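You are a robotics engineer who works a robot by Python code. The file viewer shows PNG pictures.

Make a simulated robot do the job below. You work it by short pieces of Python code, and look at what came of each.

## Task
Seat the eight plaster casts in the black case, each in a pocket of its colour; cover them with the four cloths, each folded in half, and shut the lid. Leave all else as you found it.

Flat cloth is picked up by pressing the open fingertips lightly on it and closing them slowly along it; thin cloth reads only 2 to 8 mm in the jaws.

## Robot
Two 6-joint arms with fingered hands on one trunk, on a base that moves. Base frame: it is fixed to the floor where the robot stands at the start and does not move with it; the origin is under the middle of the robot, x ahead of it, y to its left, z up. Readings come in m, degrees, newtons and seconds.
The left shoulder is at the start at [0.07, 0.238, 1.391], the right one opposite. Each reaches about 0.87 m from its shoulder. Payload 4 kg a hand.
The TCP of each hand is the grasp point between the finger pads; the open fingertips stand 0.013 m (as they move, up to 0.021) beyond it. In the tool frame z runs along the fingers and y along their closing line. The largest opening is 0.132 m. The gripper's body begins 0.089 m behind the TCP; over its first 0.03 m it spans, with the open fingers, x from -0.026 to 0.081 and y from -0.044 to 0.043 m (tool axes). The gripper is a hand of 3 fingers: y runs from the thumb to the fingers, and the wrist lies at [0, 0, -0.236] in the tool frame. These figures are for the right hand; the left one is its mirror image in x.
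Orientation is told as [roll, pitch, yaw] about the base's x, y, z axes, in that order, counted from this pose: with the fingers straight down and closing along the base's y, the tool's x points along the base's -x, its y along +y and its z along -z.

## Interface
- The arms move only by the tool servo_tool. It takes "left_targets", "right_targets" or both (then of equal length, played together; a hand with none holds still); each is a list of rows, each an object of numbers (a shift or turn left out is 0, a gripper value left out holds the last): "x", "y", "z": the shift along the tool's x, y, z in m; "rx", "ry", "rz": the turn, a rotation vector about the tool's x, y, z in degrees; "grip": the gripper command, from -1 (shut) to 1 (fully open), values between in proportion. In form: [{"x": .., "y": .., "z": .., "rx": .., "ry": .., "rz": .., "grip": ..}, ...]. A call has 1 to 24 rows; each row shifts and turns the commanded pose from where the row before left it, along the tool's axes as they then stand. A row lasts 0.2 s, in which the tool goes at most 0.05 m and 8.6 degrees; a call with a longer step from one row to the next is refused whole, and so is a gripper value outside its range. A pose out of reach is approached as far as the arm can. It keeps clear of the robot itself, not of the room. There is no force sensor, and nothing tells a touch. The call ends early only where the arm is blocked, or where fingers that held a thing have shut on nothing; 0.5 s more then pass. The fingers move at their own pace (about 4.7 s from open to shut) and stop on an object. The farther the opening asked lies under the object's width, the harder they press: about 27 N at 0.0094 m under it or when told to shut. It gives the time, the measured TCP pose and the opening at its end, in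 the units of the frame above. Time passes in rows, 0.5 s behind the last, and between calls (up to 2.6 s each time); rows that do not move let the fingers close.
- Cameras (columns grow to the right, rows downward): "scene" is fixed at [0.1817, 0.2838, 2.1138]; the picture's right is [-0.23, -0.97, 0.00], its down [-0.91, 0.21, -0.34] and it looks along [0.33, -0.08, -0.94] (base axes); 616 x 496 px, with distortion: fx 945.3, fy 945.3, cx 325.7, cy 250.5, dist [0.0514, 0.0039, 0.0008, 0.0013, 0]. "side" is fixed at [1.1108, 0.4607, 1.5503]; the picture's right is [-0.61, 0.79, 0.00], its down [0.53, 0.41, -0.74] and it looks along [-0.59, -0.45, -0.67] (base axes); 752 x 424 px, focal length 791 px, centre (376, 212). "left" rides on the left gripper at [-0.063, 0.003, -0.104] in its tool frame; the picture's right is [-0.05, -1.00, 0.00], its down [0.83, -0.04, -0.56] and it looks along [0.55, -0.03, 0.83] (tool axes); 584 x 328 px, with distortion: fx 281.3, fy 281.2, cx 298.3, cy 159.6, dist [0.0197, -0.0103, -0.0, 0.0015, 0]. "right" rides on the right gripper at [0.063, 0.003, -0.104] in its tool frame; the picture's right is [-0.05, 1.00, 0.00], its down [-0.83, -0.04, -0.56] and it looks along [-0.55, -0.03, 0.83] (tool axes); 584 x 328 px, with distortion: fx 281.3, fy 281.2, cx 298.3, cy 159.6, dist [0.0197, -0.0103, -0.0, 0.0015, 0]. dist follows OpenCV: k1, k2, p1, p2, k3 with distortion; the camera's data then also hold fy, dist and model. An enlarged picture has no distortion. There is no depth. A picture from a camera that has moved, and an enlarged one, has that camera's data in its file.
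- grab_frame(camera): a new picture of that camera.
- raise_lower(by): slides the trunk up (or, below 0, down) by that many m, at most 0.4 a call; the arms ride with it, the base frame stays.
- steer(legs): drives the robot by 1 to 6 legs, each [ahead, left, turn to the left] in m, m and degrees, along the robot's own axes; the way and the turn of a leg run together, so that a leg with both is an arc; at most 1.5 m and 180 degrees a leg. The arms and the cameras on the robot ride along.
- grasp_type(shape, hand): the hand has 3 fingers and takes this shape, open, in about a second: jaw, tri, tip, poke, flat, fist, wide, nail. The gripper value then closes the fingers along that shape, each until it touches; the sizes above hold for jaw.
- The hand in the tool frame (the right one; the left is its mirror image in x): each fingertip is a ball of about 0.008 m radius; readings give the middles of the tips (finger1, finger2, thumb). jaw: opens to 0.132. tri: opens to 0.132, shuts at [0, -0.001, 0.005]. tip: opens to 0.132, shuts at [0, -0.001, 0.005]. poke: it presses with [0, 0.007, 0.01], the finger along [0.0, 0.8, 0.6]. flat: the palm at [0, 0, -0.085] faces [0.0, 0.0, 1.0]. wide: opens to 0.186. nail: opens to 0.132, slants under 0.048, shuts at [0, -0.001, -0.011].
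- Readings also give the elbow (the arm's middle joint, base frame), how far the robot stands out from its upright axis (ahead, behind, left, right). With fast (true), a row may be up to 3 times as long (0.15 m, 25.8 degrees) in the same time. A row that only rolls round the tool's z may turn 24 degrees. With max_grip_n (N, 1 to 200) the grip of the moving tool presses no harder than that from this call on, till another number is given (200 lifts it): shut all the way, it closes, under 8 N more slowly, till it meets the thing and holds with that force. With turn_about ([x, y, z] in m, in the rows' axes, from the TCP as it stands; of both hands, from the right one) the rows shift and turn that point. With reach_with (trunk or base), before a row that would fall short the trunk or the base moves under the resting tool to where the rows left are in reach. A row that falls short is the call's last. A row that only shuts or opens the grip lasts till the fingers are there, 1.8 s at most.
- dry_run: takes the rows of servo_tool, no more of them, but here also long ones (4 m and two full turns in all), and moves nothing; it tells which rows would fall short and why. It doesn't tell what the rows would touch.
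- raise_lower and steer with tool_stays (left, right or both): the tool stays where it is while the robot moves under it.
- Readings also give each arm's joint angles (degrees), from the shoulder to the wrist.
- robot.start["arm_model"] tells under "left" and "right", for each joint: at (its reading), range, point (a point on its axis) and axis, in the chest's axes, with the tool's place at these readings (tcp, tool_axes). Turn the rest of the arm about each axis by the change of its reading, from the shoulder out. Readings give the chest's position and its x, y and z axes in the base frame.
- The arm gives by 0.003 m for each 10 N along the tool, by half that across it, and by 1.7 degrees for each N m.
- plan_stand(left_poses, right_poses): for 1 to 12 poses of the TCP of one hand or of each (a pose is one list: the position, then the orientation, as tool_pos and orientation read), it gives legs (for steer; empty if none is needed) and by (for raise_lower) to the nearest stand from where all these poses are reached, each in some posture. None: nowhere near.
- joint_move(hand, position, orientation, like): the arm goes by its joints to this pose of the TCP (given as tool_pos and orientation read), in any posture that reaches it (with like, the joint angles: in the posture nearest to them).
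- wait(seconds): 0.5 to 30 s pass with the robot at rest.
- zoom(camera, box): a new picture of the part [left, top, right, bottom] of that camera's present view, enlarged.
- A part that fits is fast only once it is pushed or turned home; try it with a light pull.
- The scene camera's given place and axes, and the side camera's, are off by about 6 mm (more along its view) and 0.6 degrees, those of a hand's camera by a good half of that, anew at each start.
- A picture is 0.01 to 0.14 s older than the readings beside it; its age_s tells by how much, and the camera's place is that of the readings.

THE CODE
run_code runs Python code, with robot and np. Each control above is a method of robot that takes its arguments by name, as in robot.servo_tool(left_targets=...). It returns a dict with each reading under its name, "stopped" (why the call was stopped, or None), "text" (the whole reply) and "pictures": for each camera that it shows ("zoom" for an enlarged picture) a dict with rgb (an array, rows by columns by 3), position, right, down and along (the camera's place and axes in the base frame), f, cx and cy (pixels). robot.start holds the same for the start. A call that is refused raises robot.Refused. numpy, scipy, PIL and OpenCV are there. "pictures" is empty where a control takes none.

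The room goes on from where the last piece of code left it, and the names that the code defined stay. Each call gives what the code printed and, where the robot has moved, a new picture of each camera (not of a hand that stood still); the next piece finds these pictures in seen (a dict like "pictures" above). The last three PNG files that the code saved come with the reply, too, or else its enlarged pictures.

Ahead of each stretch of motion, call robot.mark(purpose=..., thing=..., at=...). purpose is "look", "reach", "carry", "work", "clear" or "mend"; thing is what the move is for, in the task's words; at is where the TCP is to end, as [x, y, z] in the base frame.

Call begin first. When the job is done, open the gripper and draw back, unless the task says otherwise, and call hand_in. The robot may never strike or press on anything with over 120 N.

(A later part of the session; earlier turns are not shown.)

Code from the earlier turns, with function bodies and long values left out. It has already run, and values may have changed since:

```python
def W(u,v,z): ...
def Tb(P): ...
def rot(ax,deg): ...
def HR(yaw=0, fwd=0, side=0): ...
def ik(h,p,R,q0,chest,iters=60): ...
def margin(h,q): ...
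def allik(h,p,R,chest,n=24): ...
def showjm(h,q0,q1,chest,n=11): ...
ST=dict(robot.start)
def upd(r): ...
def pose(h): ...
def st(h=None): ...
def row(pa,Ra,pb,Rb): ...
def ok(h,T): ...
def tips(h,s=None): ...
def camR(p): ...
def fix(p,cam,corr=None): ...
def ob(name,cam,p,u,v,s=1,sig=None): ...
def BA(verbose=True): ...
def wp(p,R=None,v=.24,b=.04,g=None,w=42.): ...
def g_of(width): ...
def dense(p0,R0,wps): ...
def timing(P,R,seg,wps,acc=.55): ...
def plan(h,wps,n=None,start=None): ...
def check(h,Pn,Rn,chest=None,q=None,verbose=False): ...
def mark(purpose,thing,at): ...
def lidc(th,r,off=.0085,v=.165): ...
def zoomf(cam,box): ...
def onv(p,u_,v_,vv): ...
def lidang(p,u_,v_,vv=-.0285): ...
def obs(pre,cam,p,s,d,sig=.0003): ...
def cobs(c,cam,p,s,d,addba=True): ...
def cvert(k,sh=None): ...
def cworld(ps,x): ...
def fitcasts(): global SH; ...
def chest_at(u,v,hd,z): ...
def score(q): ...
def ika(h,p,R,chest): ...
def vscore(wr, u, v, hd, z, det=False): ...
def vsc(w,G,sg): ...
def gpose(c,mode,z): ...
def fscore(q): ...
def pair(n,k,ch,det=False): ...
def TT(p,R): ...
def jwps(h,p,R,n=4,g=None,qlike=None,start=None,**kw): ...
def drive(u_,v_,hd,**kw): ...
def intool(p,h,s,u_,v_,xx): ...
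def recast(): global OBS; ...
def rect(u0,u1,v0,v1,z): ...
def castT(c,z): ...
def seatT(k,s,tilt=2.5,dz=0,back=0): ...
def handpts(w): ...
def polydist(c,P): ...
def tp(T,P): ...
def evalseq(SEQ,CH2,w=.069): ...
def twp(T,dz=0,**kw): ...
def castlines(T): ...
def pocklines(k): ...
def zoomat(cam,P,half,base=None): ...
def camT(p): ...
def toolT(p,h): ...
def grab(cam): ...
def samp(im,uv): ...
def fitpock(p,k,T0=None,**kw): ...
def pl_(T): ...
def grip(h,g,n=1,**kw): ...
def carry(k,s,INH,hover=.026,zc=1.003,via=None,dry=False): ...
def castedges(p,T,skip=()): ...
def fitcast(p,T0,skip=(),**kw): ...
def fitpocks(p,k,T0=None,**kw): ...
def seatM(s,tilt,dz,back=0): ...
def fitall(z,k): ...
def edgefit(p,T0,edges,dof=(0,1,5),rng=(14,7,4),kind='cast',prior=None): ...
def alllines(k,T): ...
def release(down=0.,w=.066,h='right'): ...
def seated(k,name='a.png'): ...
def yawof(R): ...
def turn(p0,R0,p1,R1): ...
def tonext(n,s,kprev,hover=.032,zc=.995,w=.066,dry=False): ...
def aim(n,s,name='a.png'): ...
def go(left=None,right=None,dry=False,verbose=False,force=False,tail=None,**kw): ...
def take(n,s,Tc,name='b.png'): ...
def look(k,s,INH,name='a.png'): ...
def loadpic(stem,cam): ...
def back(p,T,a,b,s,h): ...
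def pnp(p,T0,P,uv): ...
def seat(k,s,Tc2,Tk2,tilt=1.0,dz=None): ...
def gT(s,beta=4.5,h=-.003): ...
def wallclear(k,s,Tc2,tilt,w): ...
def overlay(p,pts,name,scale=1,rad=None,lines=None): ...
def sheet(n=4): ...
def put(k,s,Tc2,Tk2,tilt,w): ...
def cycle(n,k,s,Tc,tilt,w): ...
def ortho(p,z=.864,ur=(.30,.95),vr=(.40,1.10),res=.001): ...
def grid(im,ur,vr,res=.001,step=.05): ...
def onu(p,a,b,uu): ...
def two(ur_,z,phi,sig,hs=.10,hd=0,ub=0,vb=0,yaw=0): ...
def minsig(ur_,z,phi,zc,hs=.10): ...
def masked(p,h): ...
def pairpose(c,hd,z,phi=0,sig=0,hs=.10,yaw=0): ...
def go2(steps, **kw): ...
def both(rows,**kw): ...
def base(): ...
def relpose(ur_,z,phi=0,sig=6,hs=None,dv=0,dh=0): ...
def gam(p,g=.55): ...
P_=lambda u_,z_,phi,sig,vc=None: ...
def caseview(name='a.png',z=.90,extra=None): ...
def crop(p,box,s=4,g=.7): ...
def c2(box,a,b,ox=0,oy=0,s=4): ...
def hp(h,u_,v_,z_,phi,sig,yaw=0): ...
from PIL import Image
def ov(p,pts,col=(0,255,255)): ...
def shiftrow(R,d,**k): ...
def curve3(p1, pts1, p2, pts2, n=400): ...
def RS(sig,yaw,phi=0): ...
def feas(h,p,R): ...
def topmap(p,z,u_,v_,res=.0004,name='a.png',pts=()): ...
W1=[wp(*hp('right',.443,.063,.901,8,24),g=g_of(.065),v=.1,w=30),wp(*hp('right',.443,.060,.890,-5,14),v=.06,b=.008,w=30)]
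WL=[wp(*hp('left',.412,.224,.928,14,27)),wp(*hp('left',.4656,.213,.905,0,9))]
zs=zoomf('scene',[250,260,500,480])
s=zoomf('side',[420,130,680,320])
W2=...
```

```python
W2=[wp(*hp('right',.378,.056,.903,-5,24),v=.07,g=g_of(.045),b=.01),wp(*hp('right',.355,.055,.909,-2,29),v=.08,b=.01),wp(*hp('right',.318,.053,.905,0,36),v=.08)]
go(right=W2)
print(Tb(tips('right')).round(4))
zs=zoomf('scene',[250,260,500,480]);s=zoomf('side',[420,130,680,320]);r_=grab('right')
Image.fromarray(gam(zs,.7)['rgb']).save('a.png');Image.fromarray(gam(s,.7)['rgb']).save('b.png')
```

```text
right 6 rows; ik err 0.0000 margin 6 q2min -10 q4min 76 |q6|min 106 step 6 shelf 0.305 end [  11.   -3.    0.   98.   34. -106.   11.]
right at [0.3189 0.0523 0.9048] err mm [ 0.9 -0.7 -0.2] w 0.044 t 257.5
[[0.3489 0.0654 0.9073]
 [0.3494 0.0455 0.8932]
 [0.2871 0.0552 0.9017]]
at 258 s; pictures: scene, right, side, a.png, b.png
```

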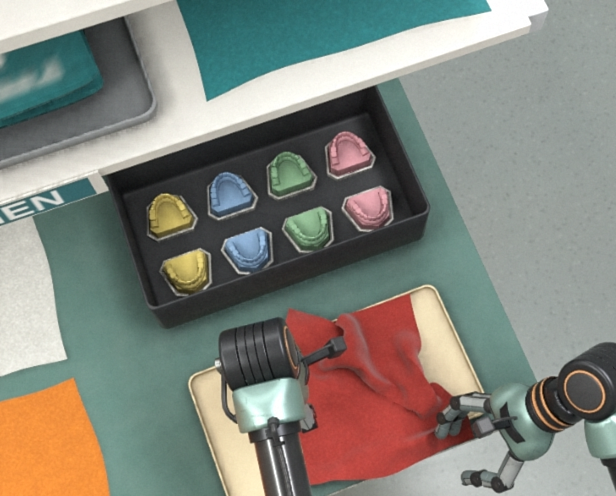

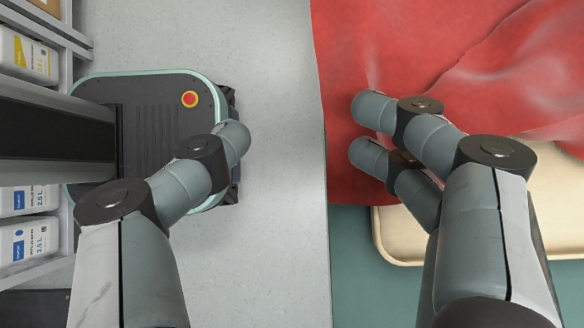

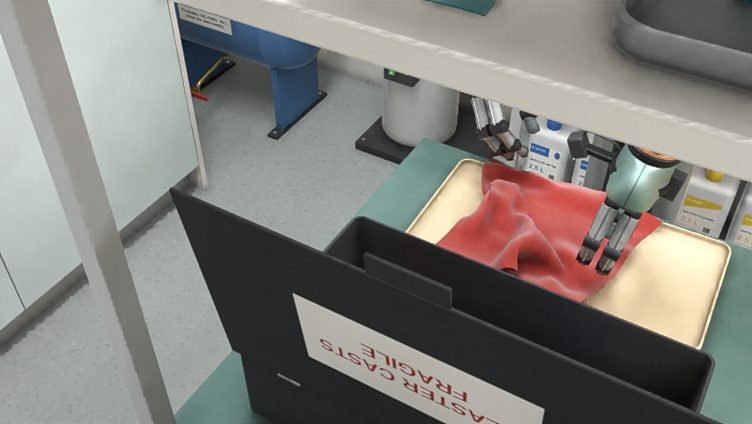

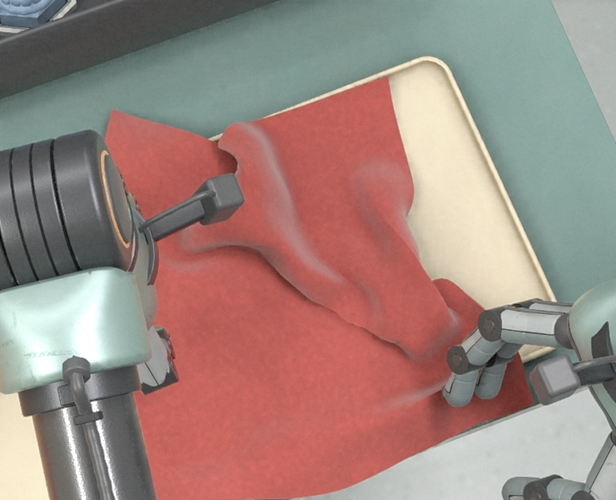

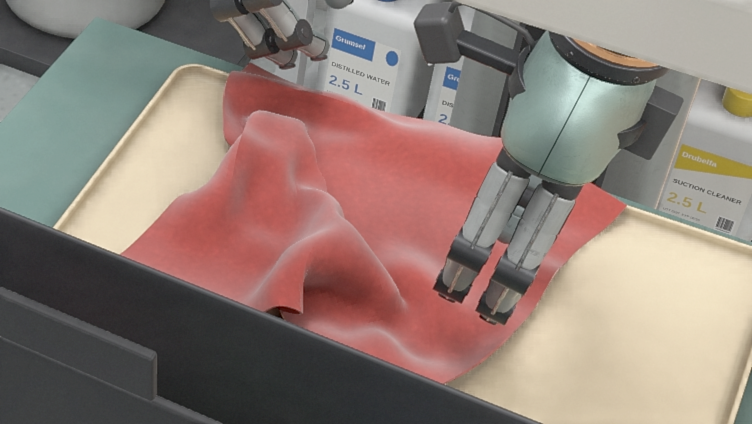

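```python
zs=zoomf('scene',[270,270,500,495]);topmap(zs,.870,(.30,.62),(-.04,.30),pts=list(Tb(tips('left'))))
zs2=zoomf('scene',[380,280,490,450]);s2=zoomf('side',[425,150,560,260])
Image.fromarray(gam(zs2,.7)['rgb']).save('b.png');Image.fromarray(gam(s2,.7)['rgb']).save('c.png')
```

```text
at 258 s; pictures: a.png, b.png, c.png
```

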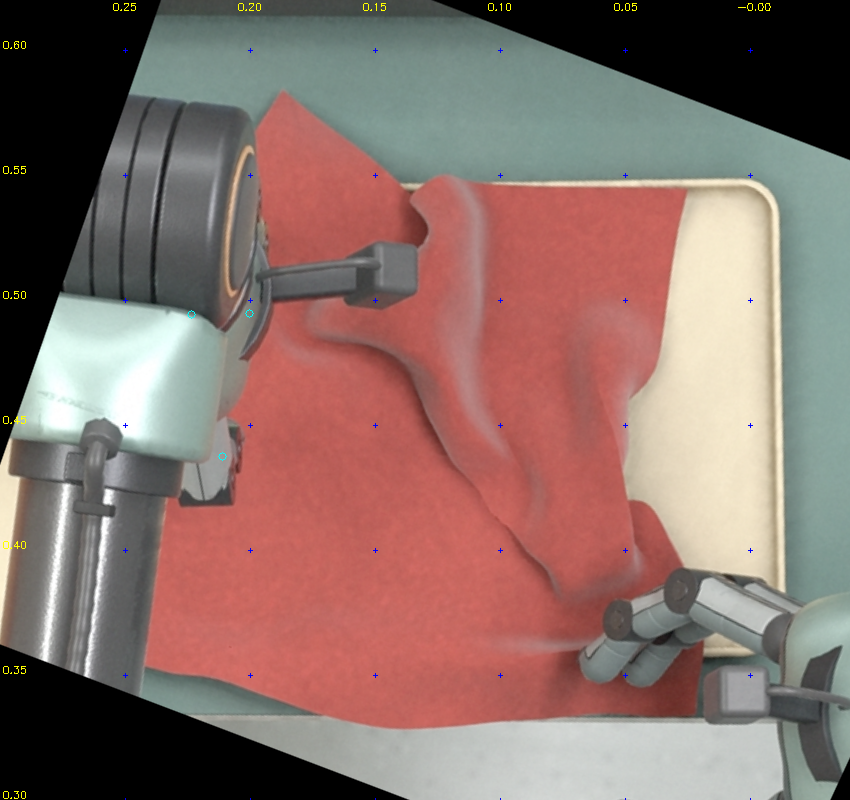

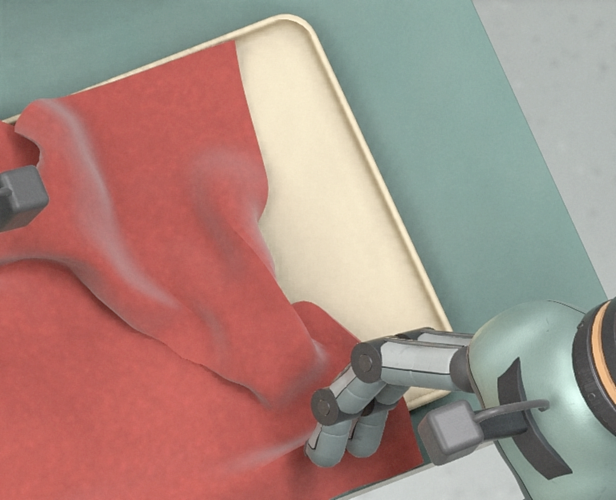

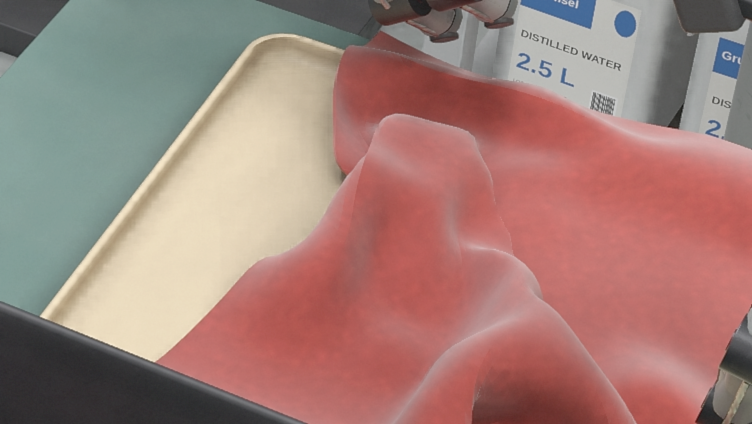

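```python
mark('mend','red cloth',W(.474,.138,.879))
WR=[wp(*hp('right',.335,.053,.93,2,34),g=g_of(.03),b=.02),wp(*hp('right',.43,.06,.925,1,16)),wp(*hp('right',.478,.064,.905,0,9),b=.015),wp(*hp('right',.478,.064,.880,0,8),v=.05)]
WL=[wp(*hp('left',.468,.213,.879,0,7),v=.03)]
go(left=WL,right=WR)
print(Tb(tips('right')).round(4),Tb(tips('left')).round(4))
```

```text
left 8 rows; ik err 0.0000 margin 10 q2min -13 q4min 49 |q6|min 92 step 1 shelf 0.257 end [ 43. -13.   0.  49.  -3. -92.   9.]
right 8 rows; ik err 0.0000 margin 6 q2min -14 q4min 43 |q6|min 89 step 16 shelf 0.251 end [ 47. -14.   0.  43.  -2. -89.  10.]
left at [0.4681 0.2132 0.8808] err mm [0.1 0.2 1.8] w 0.0396 t 259.9
right at [0.478  0.0645 0.8812] err mm [-0.   0.5  1.2] w 0.0307 t 259.9
[[0.5007 0.0769 0.8778]
 [0.5    0.0529 0.8745]
 [0.4544 0.065  0.8773]] [[0.4963 0.2008 0.8774]
 [0.4959 0.2252 0.8742]
 [0.439  0.2123 0.8766]]
at 260 s; pictures: scene, right, left, side
```

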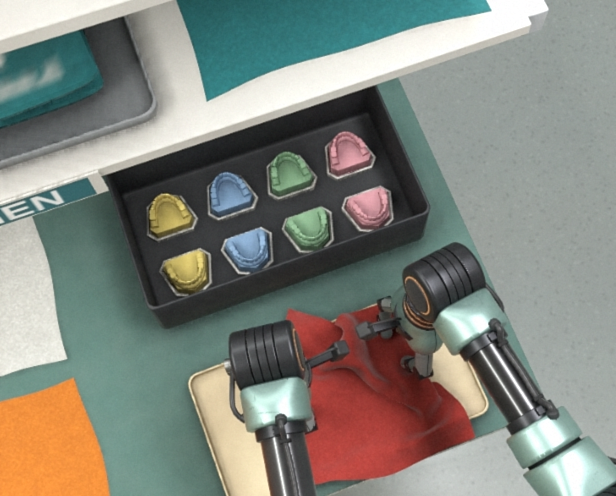

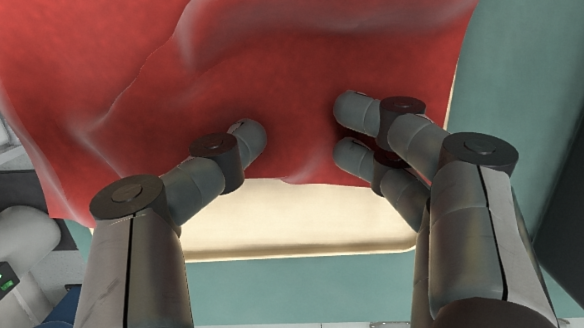

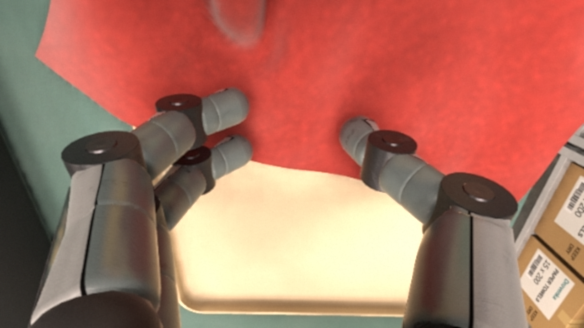

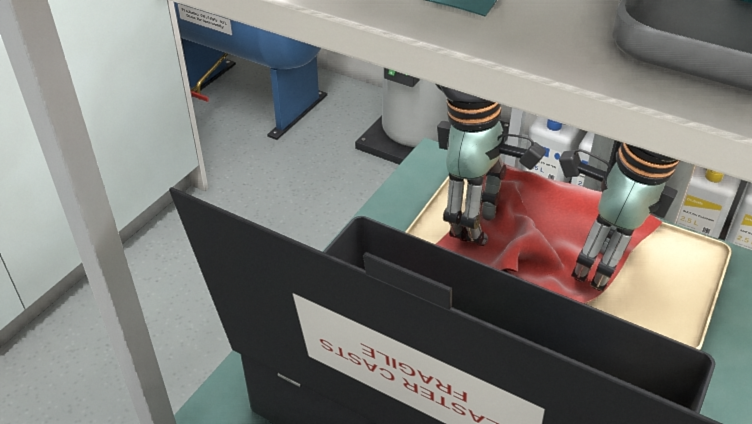

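```python
go(left=[wp(*hp('left',.468,.245,.8808,0,1.5),v=.05)],right=[wp(*hp('right',.511,.036,.8806,0,3),v=.06)])
print(Tb(tips('right')).round(4),Tb(tips('left')).round(4))
zs=zoomf('scene',[250,260,500,495]);topmap(zs,.868,(.30,.62),(-.04,.30))
s=zoomf('side',[420,130,700,330]);Image.fromarray(gam(s,.7)['rgb']).save('b.png')
```

```text
left 4 rows; ik err 0.0000 margin 10 q2min -13 q4min 50 |q6|min 93 step 1 shelf 0.272 end [ 43. -13.   0.  51.  -8. -94.   8.]
right 4 rows; ik err 0.0090 margin 6 q2min -13 q4min 8 |q6|min 74 step 14 shelf 0.254 end [ 66. -12.   0.   8.  -2. -74.  11.]
left at [0.4676 0.2452 0.88  ] err mm [-0.4  0.2 -0.8] w 0.04 t 261.1
right at [0.5126 0.0371 0.8813] err mm [1.6 1.1 0.7] w 0.03 t 261.1
[[0.5341 0.0496 0.8771]
 [0.5333 0.0264 0.8759]
 [0.489  0.0372 0.8773]] [[0.4958 0.2333 0.8751]
 [0.4953 0.2579 0.8742]
 [0.4385 0.2445 0.8761]]
at 261 s; pictures: scene, right, left, side, a.png, b.png
```

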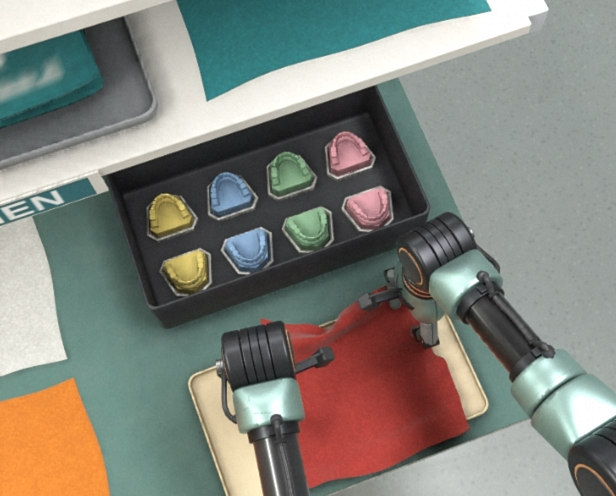

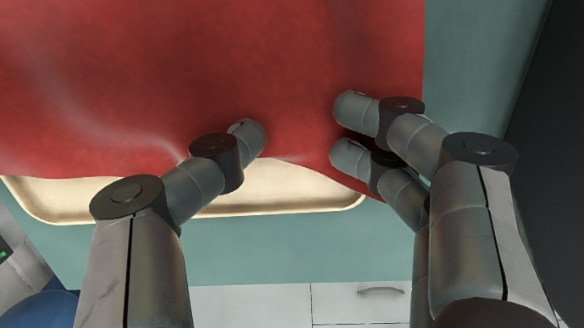

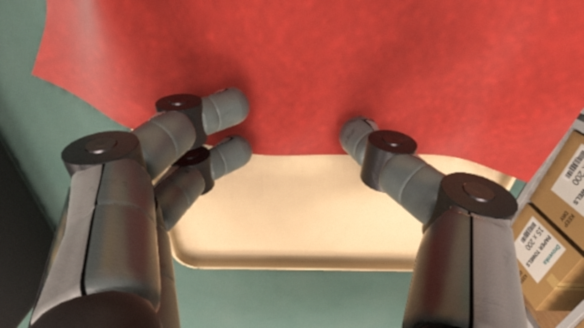

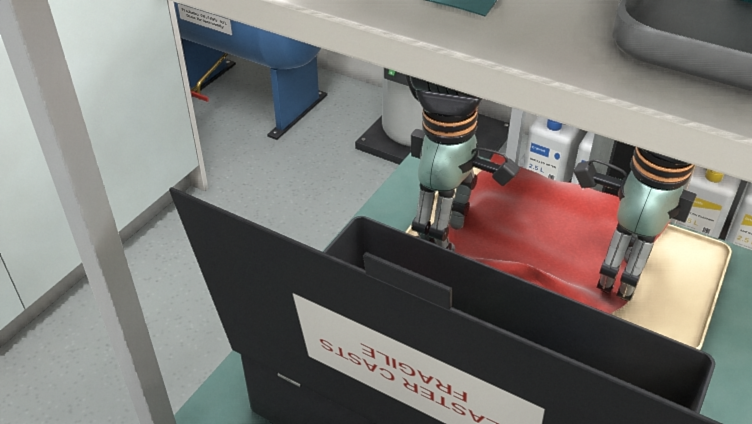

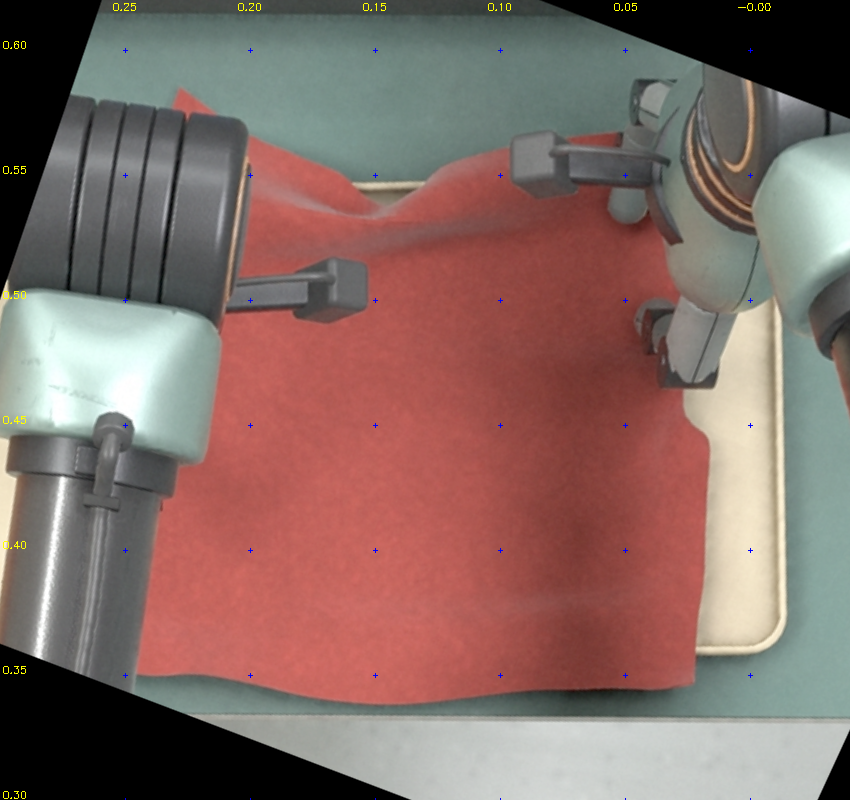

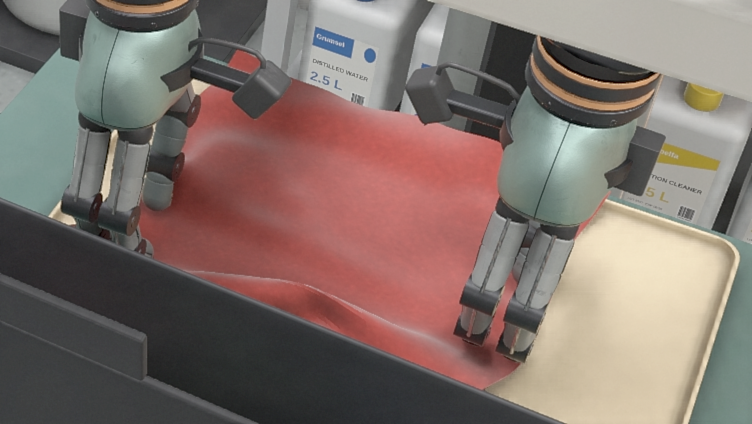

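```python
mark('mend','red cloth',W(.461,.047,.879))
go(right=[wp(*hp('right',.505,.039,.897,0,4),v=.1,g=g_of(.04),b=.008),wp(*hp('right',.4626,.0486,.897,0,5),v=.1,b=.008),wp(*hp('right',.4626,.0486,.8807,0,4),v=.05)])
print(Tb(tips('right')).round(4),Tb(tips('left')).round(4))
r_=grab('right');l=grab('left')
topmap(r_,.867,(.30,.62),(-.04,.14),name='a.png',pts=list(Tb(tips('right'))));topmap(l,.867,(.30,.62),(.14,.32),name='b.png',pts=list(Tb(tips('left'))))
```

```text
right 5 rows; ik err 0.0000 margin -33 q2min -14 q4min -31 |q6|min 53 step 15 shelf 0.244 end [ 84. -14.   0. -30.   3. -53.  12.]
right at [0.4609 0.0477 0.8808] err mm [-1.7 -0.9  0.1] w 0.0407 t 262.8
[[0.4885 0.0606 0.8769]
 [0.4891 0.0366 0.8751]
 [0.4316 0.0473 0.8769]] [[0.496  0.2337 0.8752]
 [0.4955 0.2583 0.8743]
 [0.4387 0.2449 0.876 ]]
at 263 s; pictures: scene, right, side, a.png, b.png
```

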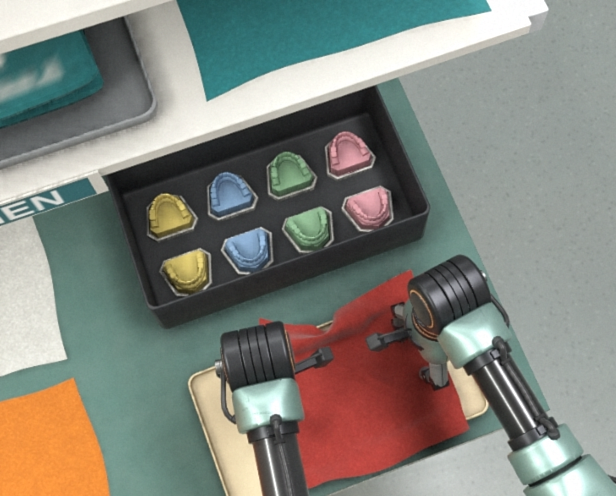

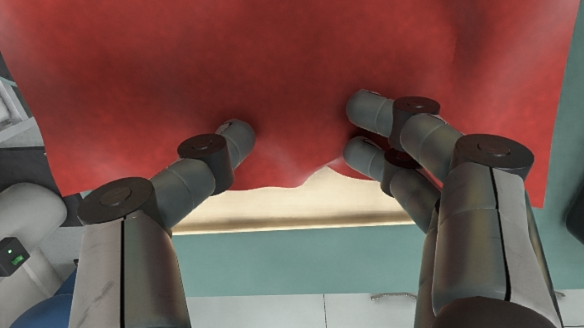

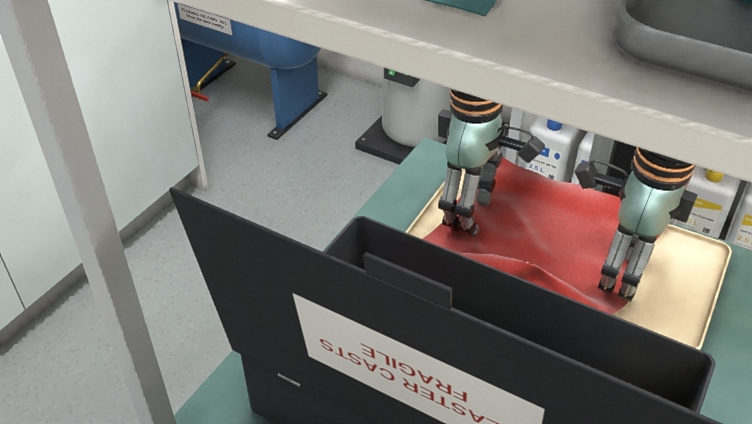

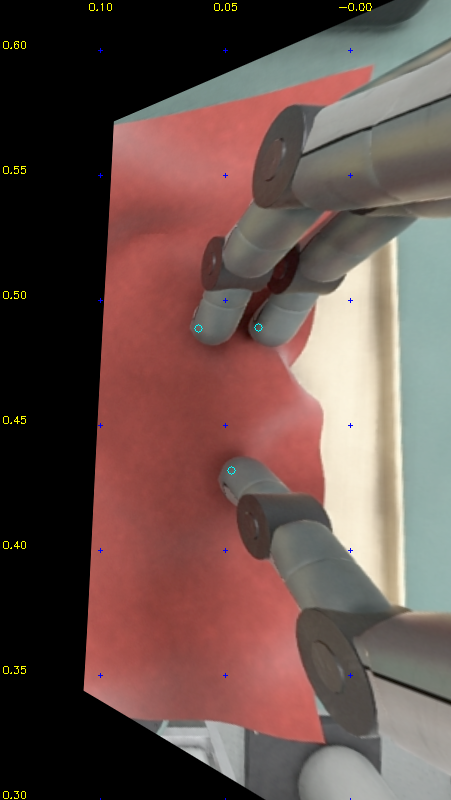

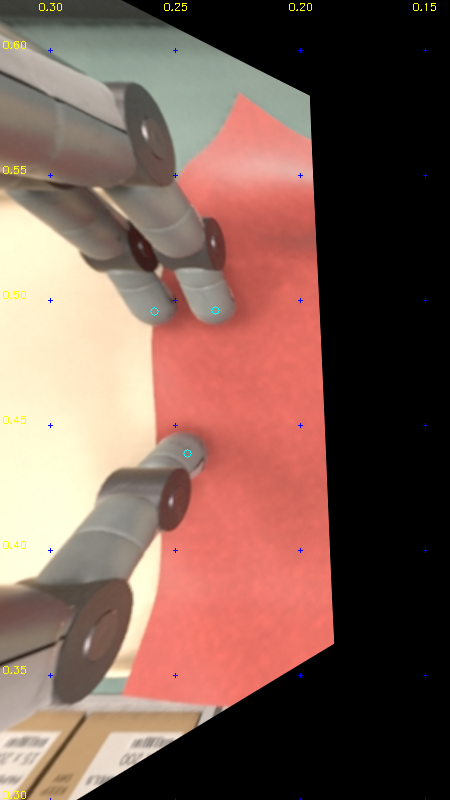

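```python
go(left=[wp(*hp('left',.4672,.244,.886,0,2),v=.05,b=.003),wp(*hp('left',.4665,.234,.886,0,2.5),v=.05,b=.003),wp(*hp('left',.4665,.234,.8801,0,2.5),v=.04)],right=[wp(*hp('right',.461,.0477,.8812,0,2.5),v=.03)])
print(Tb(tips('right')).round(4),Tb(tips('left')).round(4))
r=both([dict(grip=-1.)]*3);print(r['stopped'],ST['left_fingertips'],ST['right_fingertips'],ST['left_gripper_width'],ST['right_gripper_width'],ST['t'])
zr=zoomf('right',[190,20,430,200]);zl=zoomf('left',[170,20,410,200]);Image.fromarray(np.vstack([gam(zl,.7)['rgb'],gam(zr,.7)['rgb']])).save('a.png')
```

```text
left 3 rows; ik err 0.0000 margin 10 q2min -13 q4min 51 |q6|min 94 step 1 shelf 0.268 end [ 43. -13.   0.  51.  -7. -94.   9.]
right 3 rows; ik err 0.0000 margin 8 q2min -15 q4min 51 |q6|min 94 step 1 shelf 0.275 end [ 42. -15.   0.  51.  -9. -94.   9.]
left at [0.4667 0.234  0.8803] err mm [ 0.2 -0.   0.2] w 0.04 t 263.8
right at [0.4607 0.0478 0.8802] err mm [-0.3  0.1 -1. ] w 0.0411 t 263.8
[[0.4884 0.0606 0.8761]
 [0.4889 0.0365 0.8749]
 [0.4314 0.0473 0.8762]] [[0.4949 0.222  0.8758]
 [0.4944 0.2465 0.8745]
 [0.4376 0.2332 0.8762]]
None [[-0.0117, 0.0002, 0.0034], [0.0122, 0.0073, 0.0012], [0.0001, 0.0061, -0.0001]] [[0.0112, 0.005, 0.0047], [-0.0118, 0.0088, 0.0044], [-0.0001, -0.0031, 0.0036]] 0.0 0.0 267.0
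at 267 s; pictures: scene, right, left, side, a.png
```

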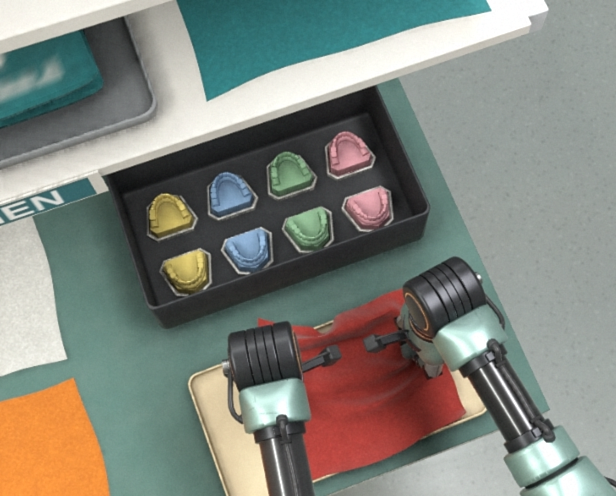

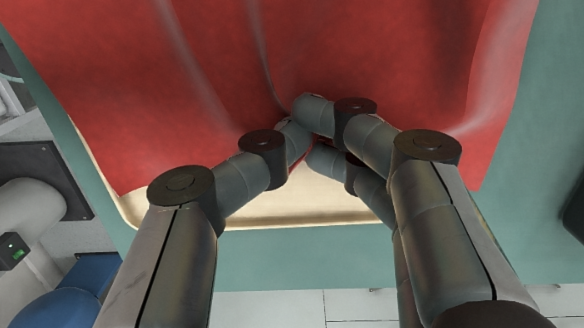

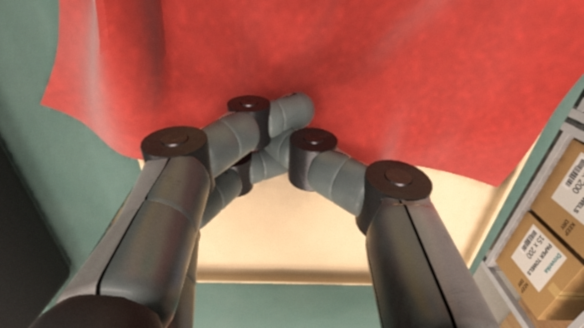

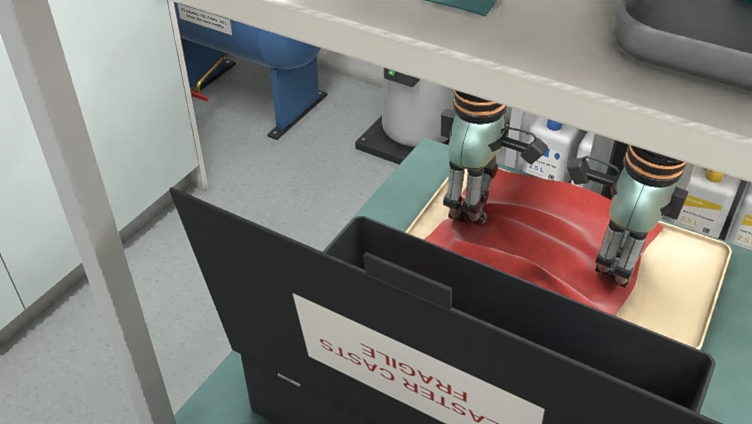

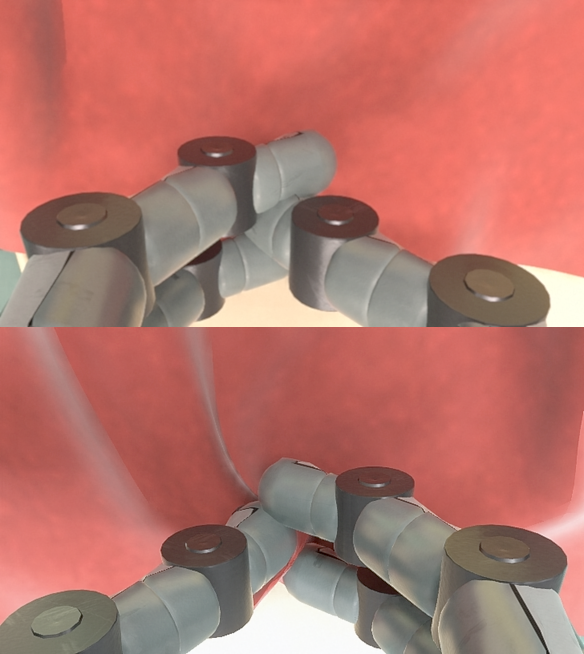

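```python
Rl=pose('left')[1];Rr=pose('right')[1]
r=upd(robot.servo_tool(left_targets=[shiftrow(Rl,[0,0,.007],grip=g_of(.054))]+[dict()]*3,right_targets=[shiftrow(Rr,[0,0,.007],grip=g_of(.054))]+[dict()]*3))
upd(robot.wait(seconds=.8));st();print(ST['left_fingertips'],ST['right_fingertips'])
r_=grab('right');l=grab('left')
topmap(r_,.869,(.30,.62),(-.04,.14),name='a.png',pts=list(Tb(tips('right'))));topmap(l,.869,(.30,.62),(.14,.32),name='b.png',pts=list(Tb(tips('left'))))
zs=zoomf('scene',[250,260,500,495]);topmap(zs,.868,(.30,.62),(-.04,.30),name='c.png')
```

```text
left T [0.4663 0.2339 0.886 ] ori [0.1, -2.5, -82.8] w 0.054 q [41.7, -14.0, 0.0, 54.0, -8.1, -95.9, 8.8]
right T [0.4608 0.0477 0.8869] ori [0.1, 2.4, -82.9] w 0.0548 q [41.1, -15.5, 0.0, 54.8, -9.3, -96.1, 9.0]
t 271.3 base [-0.1694, 0.1145, 7.0] chest [-0.1617, 0.1178, 1.3303]
[[-0.0124, 0.0346, 0.0049], [0.0123, 0.035, 0.0043], [0.0002, -0.0366, 0.0039]] [[0.0121, 0.0347, 0.0055], [-0.0118, 0.0349, 0.0055], [-0.0001, -0.0355, 0.0038]]
at 271 s; pictures: scene, right, left, side, a.png, b.png, c.png
```

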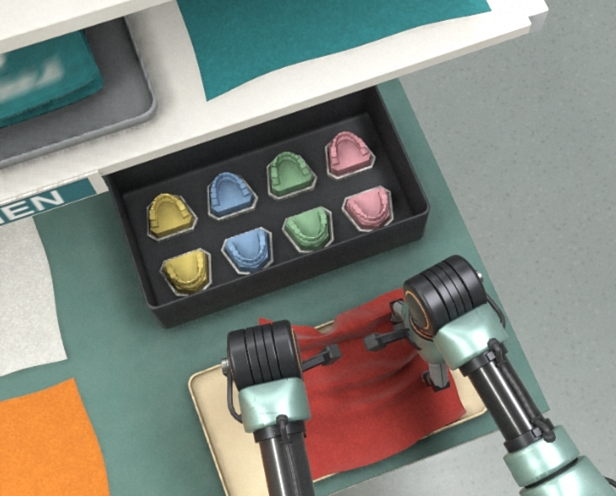

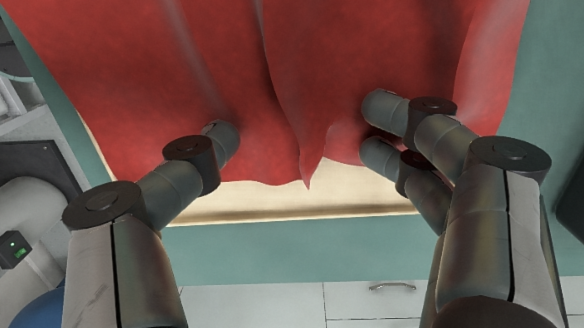

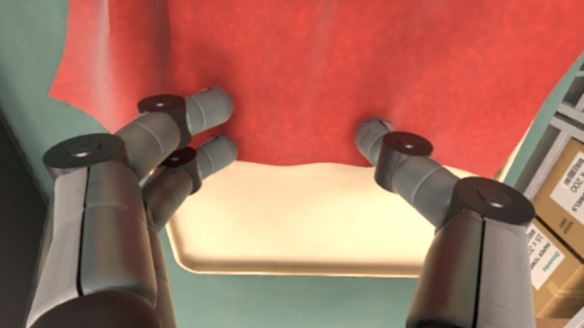

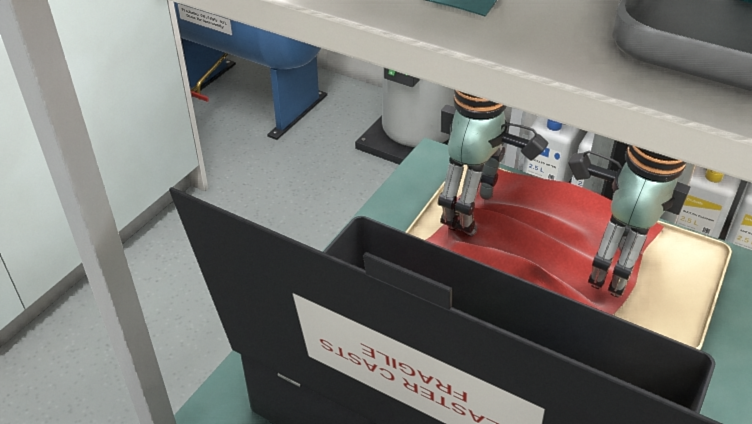

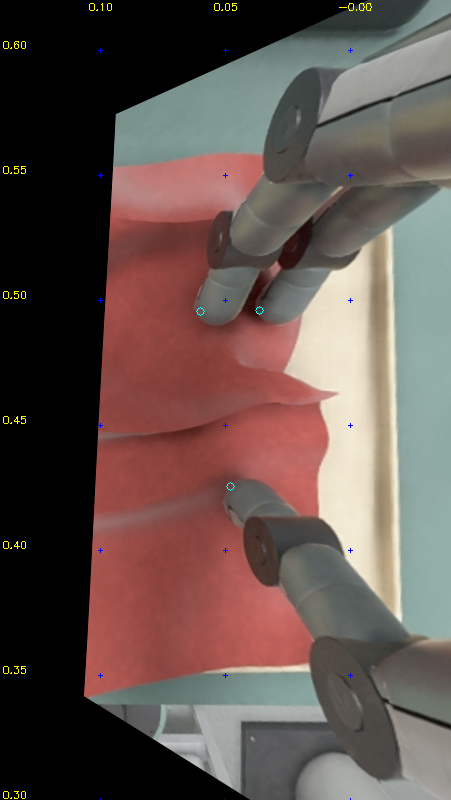

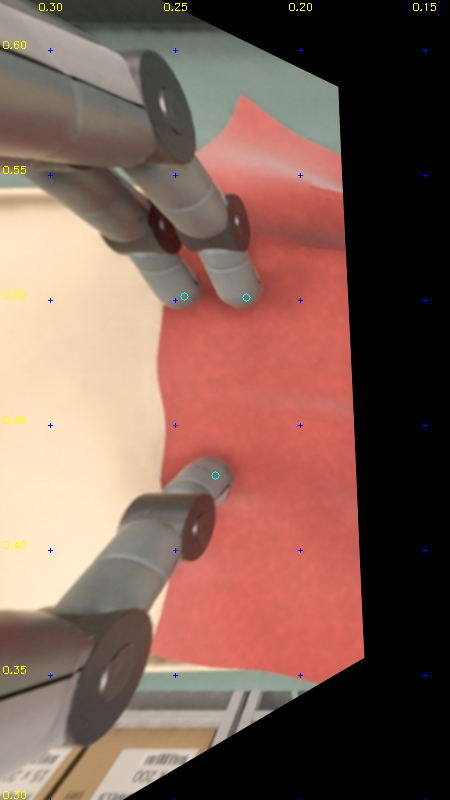

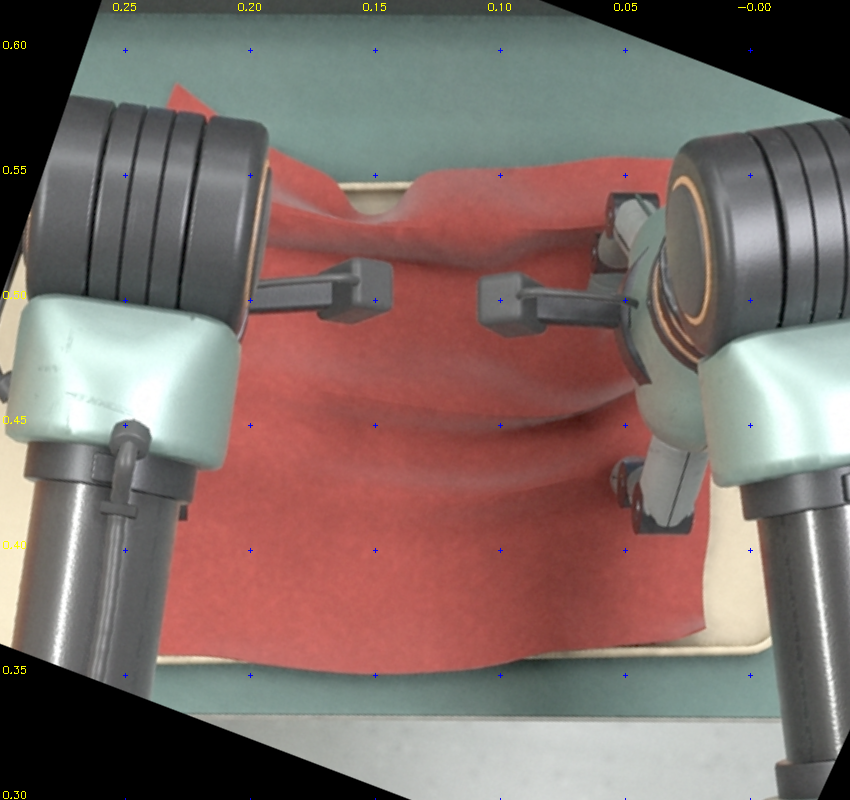

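```python
go(left=[wp(*hp('left',.473,.229,.886,0,1),v=.015,g=g_of(.044),b=.002),wp(*hp('left',.473,.229,.8778,0,.5),v=.03)],right=[wp(*hp('right',.4615,.046,.887,0,2),v=.002,w=1,g=g_of(.032),b=.001),wp(*hp('right',.4615,.046,.8786,0,2),v=.03)])
print(Tb(tips('right')).round(4),Tb(tips('left')).round(4),ST['left_fingertips'],ST['right_fingertips'])
```

```text
left 6 rows; ik err 0.0000 margin 9 q2min -14 q4min 46 |q6|min 92 step 1 shelf 0.266 end [ 45. -14.   0.  46.  -9. -92.  10.]
right 6 rows; ik err 0.0000 margin 8 q2min -15 q4min 51 |q6|min 94 step 1 shelf 0.270 end [ 42. -15.   0.  51.  -9. -94.   9.]
left at [0.4734 0.2286 0.8795] err mm [ 0.4 -0.4  1.7] w 0.0437 t 272.9
right at [0.4619 0.0462 0.8801] err mm [0.4 0.2 1.5] w 0.0329 t 272.9
[[0.4863 0.0584 0.8753]
 [0.4857 0.0341 0.8743]
 [0.4372 0.0472 0.8764]] [[0.5029 0.2166 0.8751]
 [0.5041 0.2408 0.8746]
 [0.4421 0.2281 0.8758]] [[-0.012, 0.0295, 0.0046], [0.0122, 0.0307, 0.0048], [-0.0004, -0.0313, 0.0036]] [[0.0121, 0.0243, 0.0052], [-0.0122, 0.0238, 0.0054], [0.0009, -0.0247, 0.0037]]
at 273 s; pictures: scene, right, left, side
```

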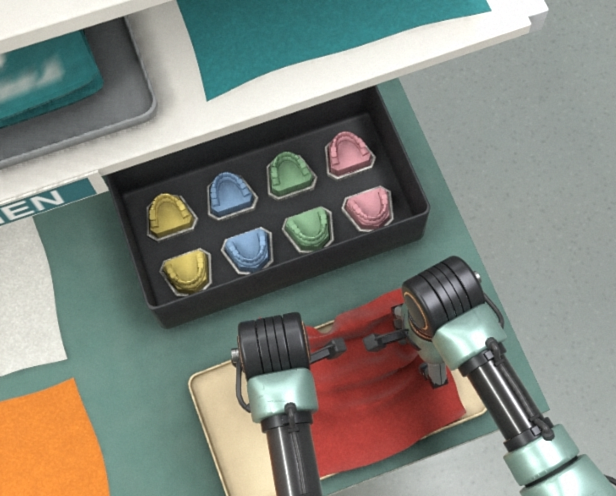

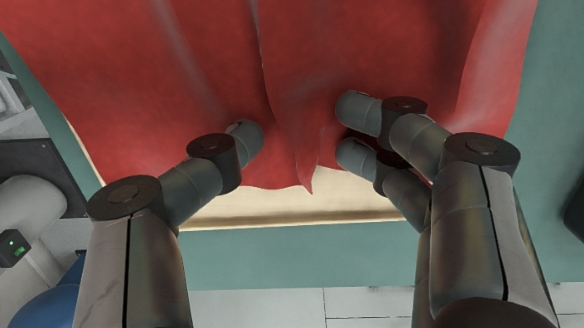

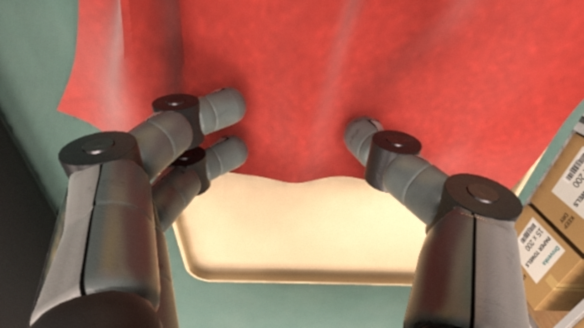

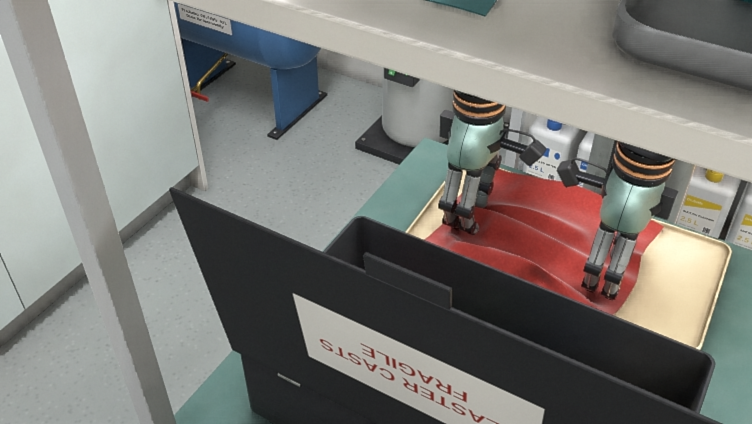

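```python
r=both([dict(grip=-1.)]*3);print(r['stopped'],ST['left_fingertips'],ST['right_fingertips'],ST['left_gripper_width'],ST['right_gripper_width'],ST['t'])
zr=zoomf('right',[190,20,430,200]);zl=zoomf('left',[170,20,410,200]);Image.fromarray(np.vstack([gam(zl,.7)['rgb'],gam(zr,.7)['rgb']])).save('a.png');st()
```

```text
None [[-0.0124, 0.0028, 0.0049], [0.0117, 0.0099, 0.0011], [-0.0005, -0.0059, 0.0009]] [[0.0126, 0.0053, 0.0053], [-0.0126, 0.007, 0.0039], [-0.0009, -0.0061, 0.0037]] 0.0067 0.0 276.0
left T [0.4728 0.228  0.8788] ori [-0.1, -0.7, -82.7] w 0.0067 q [44.6, -14.7, 0.0, 47.4, -9.8, -92.7, 10.3]
right T [0.4623 0.0457 0.8802] ori [-0.1, 2.0, -82.9] w 0.0 q [41.7, -15.2, 0.0, 52.5, -9.3, -94.7, 9.3]
t 276.0 base [-0.1694, 0.1145, 7.0] chest [-0.1624, 0.1177, 1.3303]
at 276 s; pictures: scene, right, left, side, a.png
```

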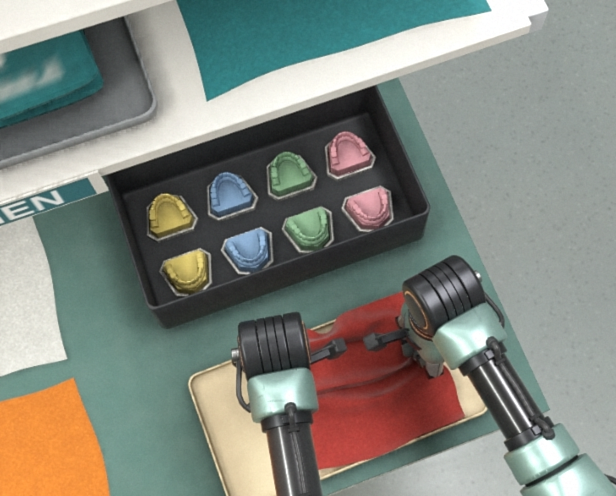

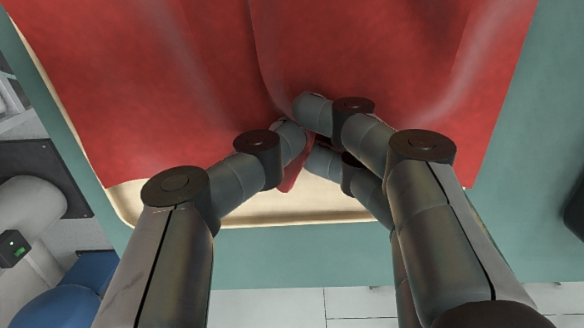

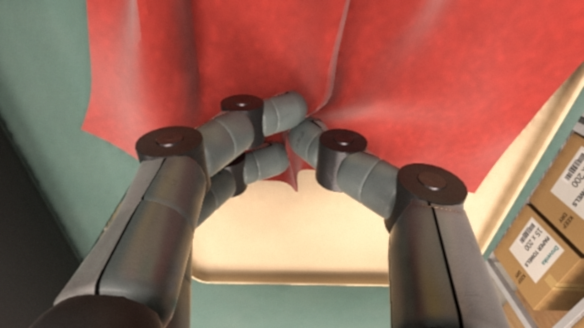

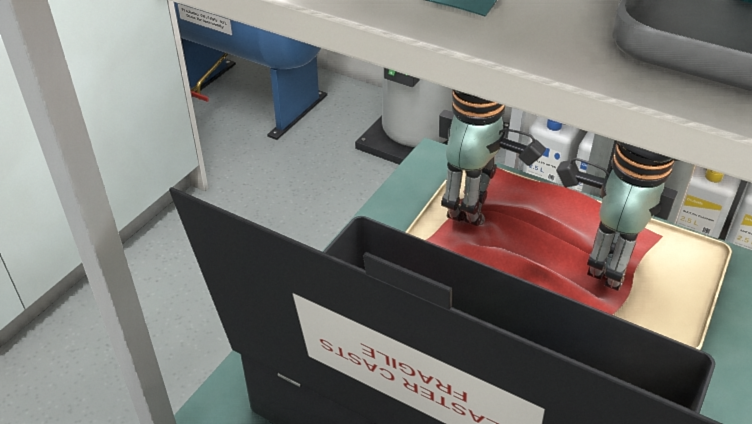

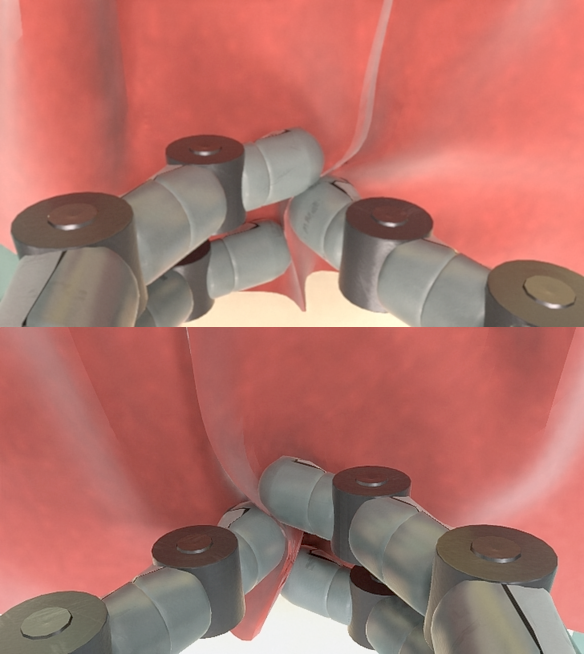

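```python
mark('carry','red cloth',W(.475,.138,.93))
go(left=[wp(*hp('left',.474,.229,.93,1,4),v=.06)],right=[wp(*hp('right',.470,.046,.931,1,5),v=.06)])
print(ST['left_fingertips'],ST['right_fingertips'],ST['left_gripper_width'],ST['right_gripper_width'])
upd(robot.wait(seconds=1.0))
print(ST['left_fingertips'],ST['right_fingertips'],ST['left_gripper_width'],ST['right_gripper_width'])
s=zoomf('side',[420,110,700,330]);Image.fromarray(gam(s,.7)['rgb']).save('b.png')
zr=zoomf('right',[190,20,430,200]);zl=zoomf('left',[170,20,410,200]);Image.fromarray(np.vstack([gam(zl,.7)['rgb'],gam(zr,.7)['rgb']])).save('a.png')
```

```text
left 5 rows; ik err 0.0000 margin 9 q2min -14 q4min 48 |q6|min 94 step 3 shelf 0.230 end [  44.  -14.    0.   57.   -6. -100.    9.]
right 5 rows; ik err 0.0000 margin 8 q2min -15 q4min 52 |q6|min 95 step 2 shelf 0.231 end [  44.  -15.    0.   58.   -6. -101.    9.]
left at [0.4749 0.2294 0.9294] err mm [ 0.9  0.4 -0.6] w 0.003 t 277.8
right at [0.4695 0.0464 0.93  ] err mm [-0.5  0.4 -1. ] w 0.0 t 277.8
[[-0.0124, 0.0028, 0.0049], [0.0115, 0.0093, 0.0007], [0.0001, -0.0035, 0.0005]] [[0.0119, 0.0043, 0.0059], [-0.0126, 0.007, 0.0039], [0.0004, -0.0051, 0.0036]] 0.003 0.0
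[[-0.0122, 0.0033, 0.0059], [0.0123, 0.0092, 0.002], [-0.0004, -0.0039, 0.0017]] [[0.0119, 0.0043, 0.0059], [-0.0126, 0.007, 0.0039], [0.0004, -0.0051, 0.0036]] 0.0011 0.0
at 279 s; pictures: scene, right, left, side, b.png, a.png
```

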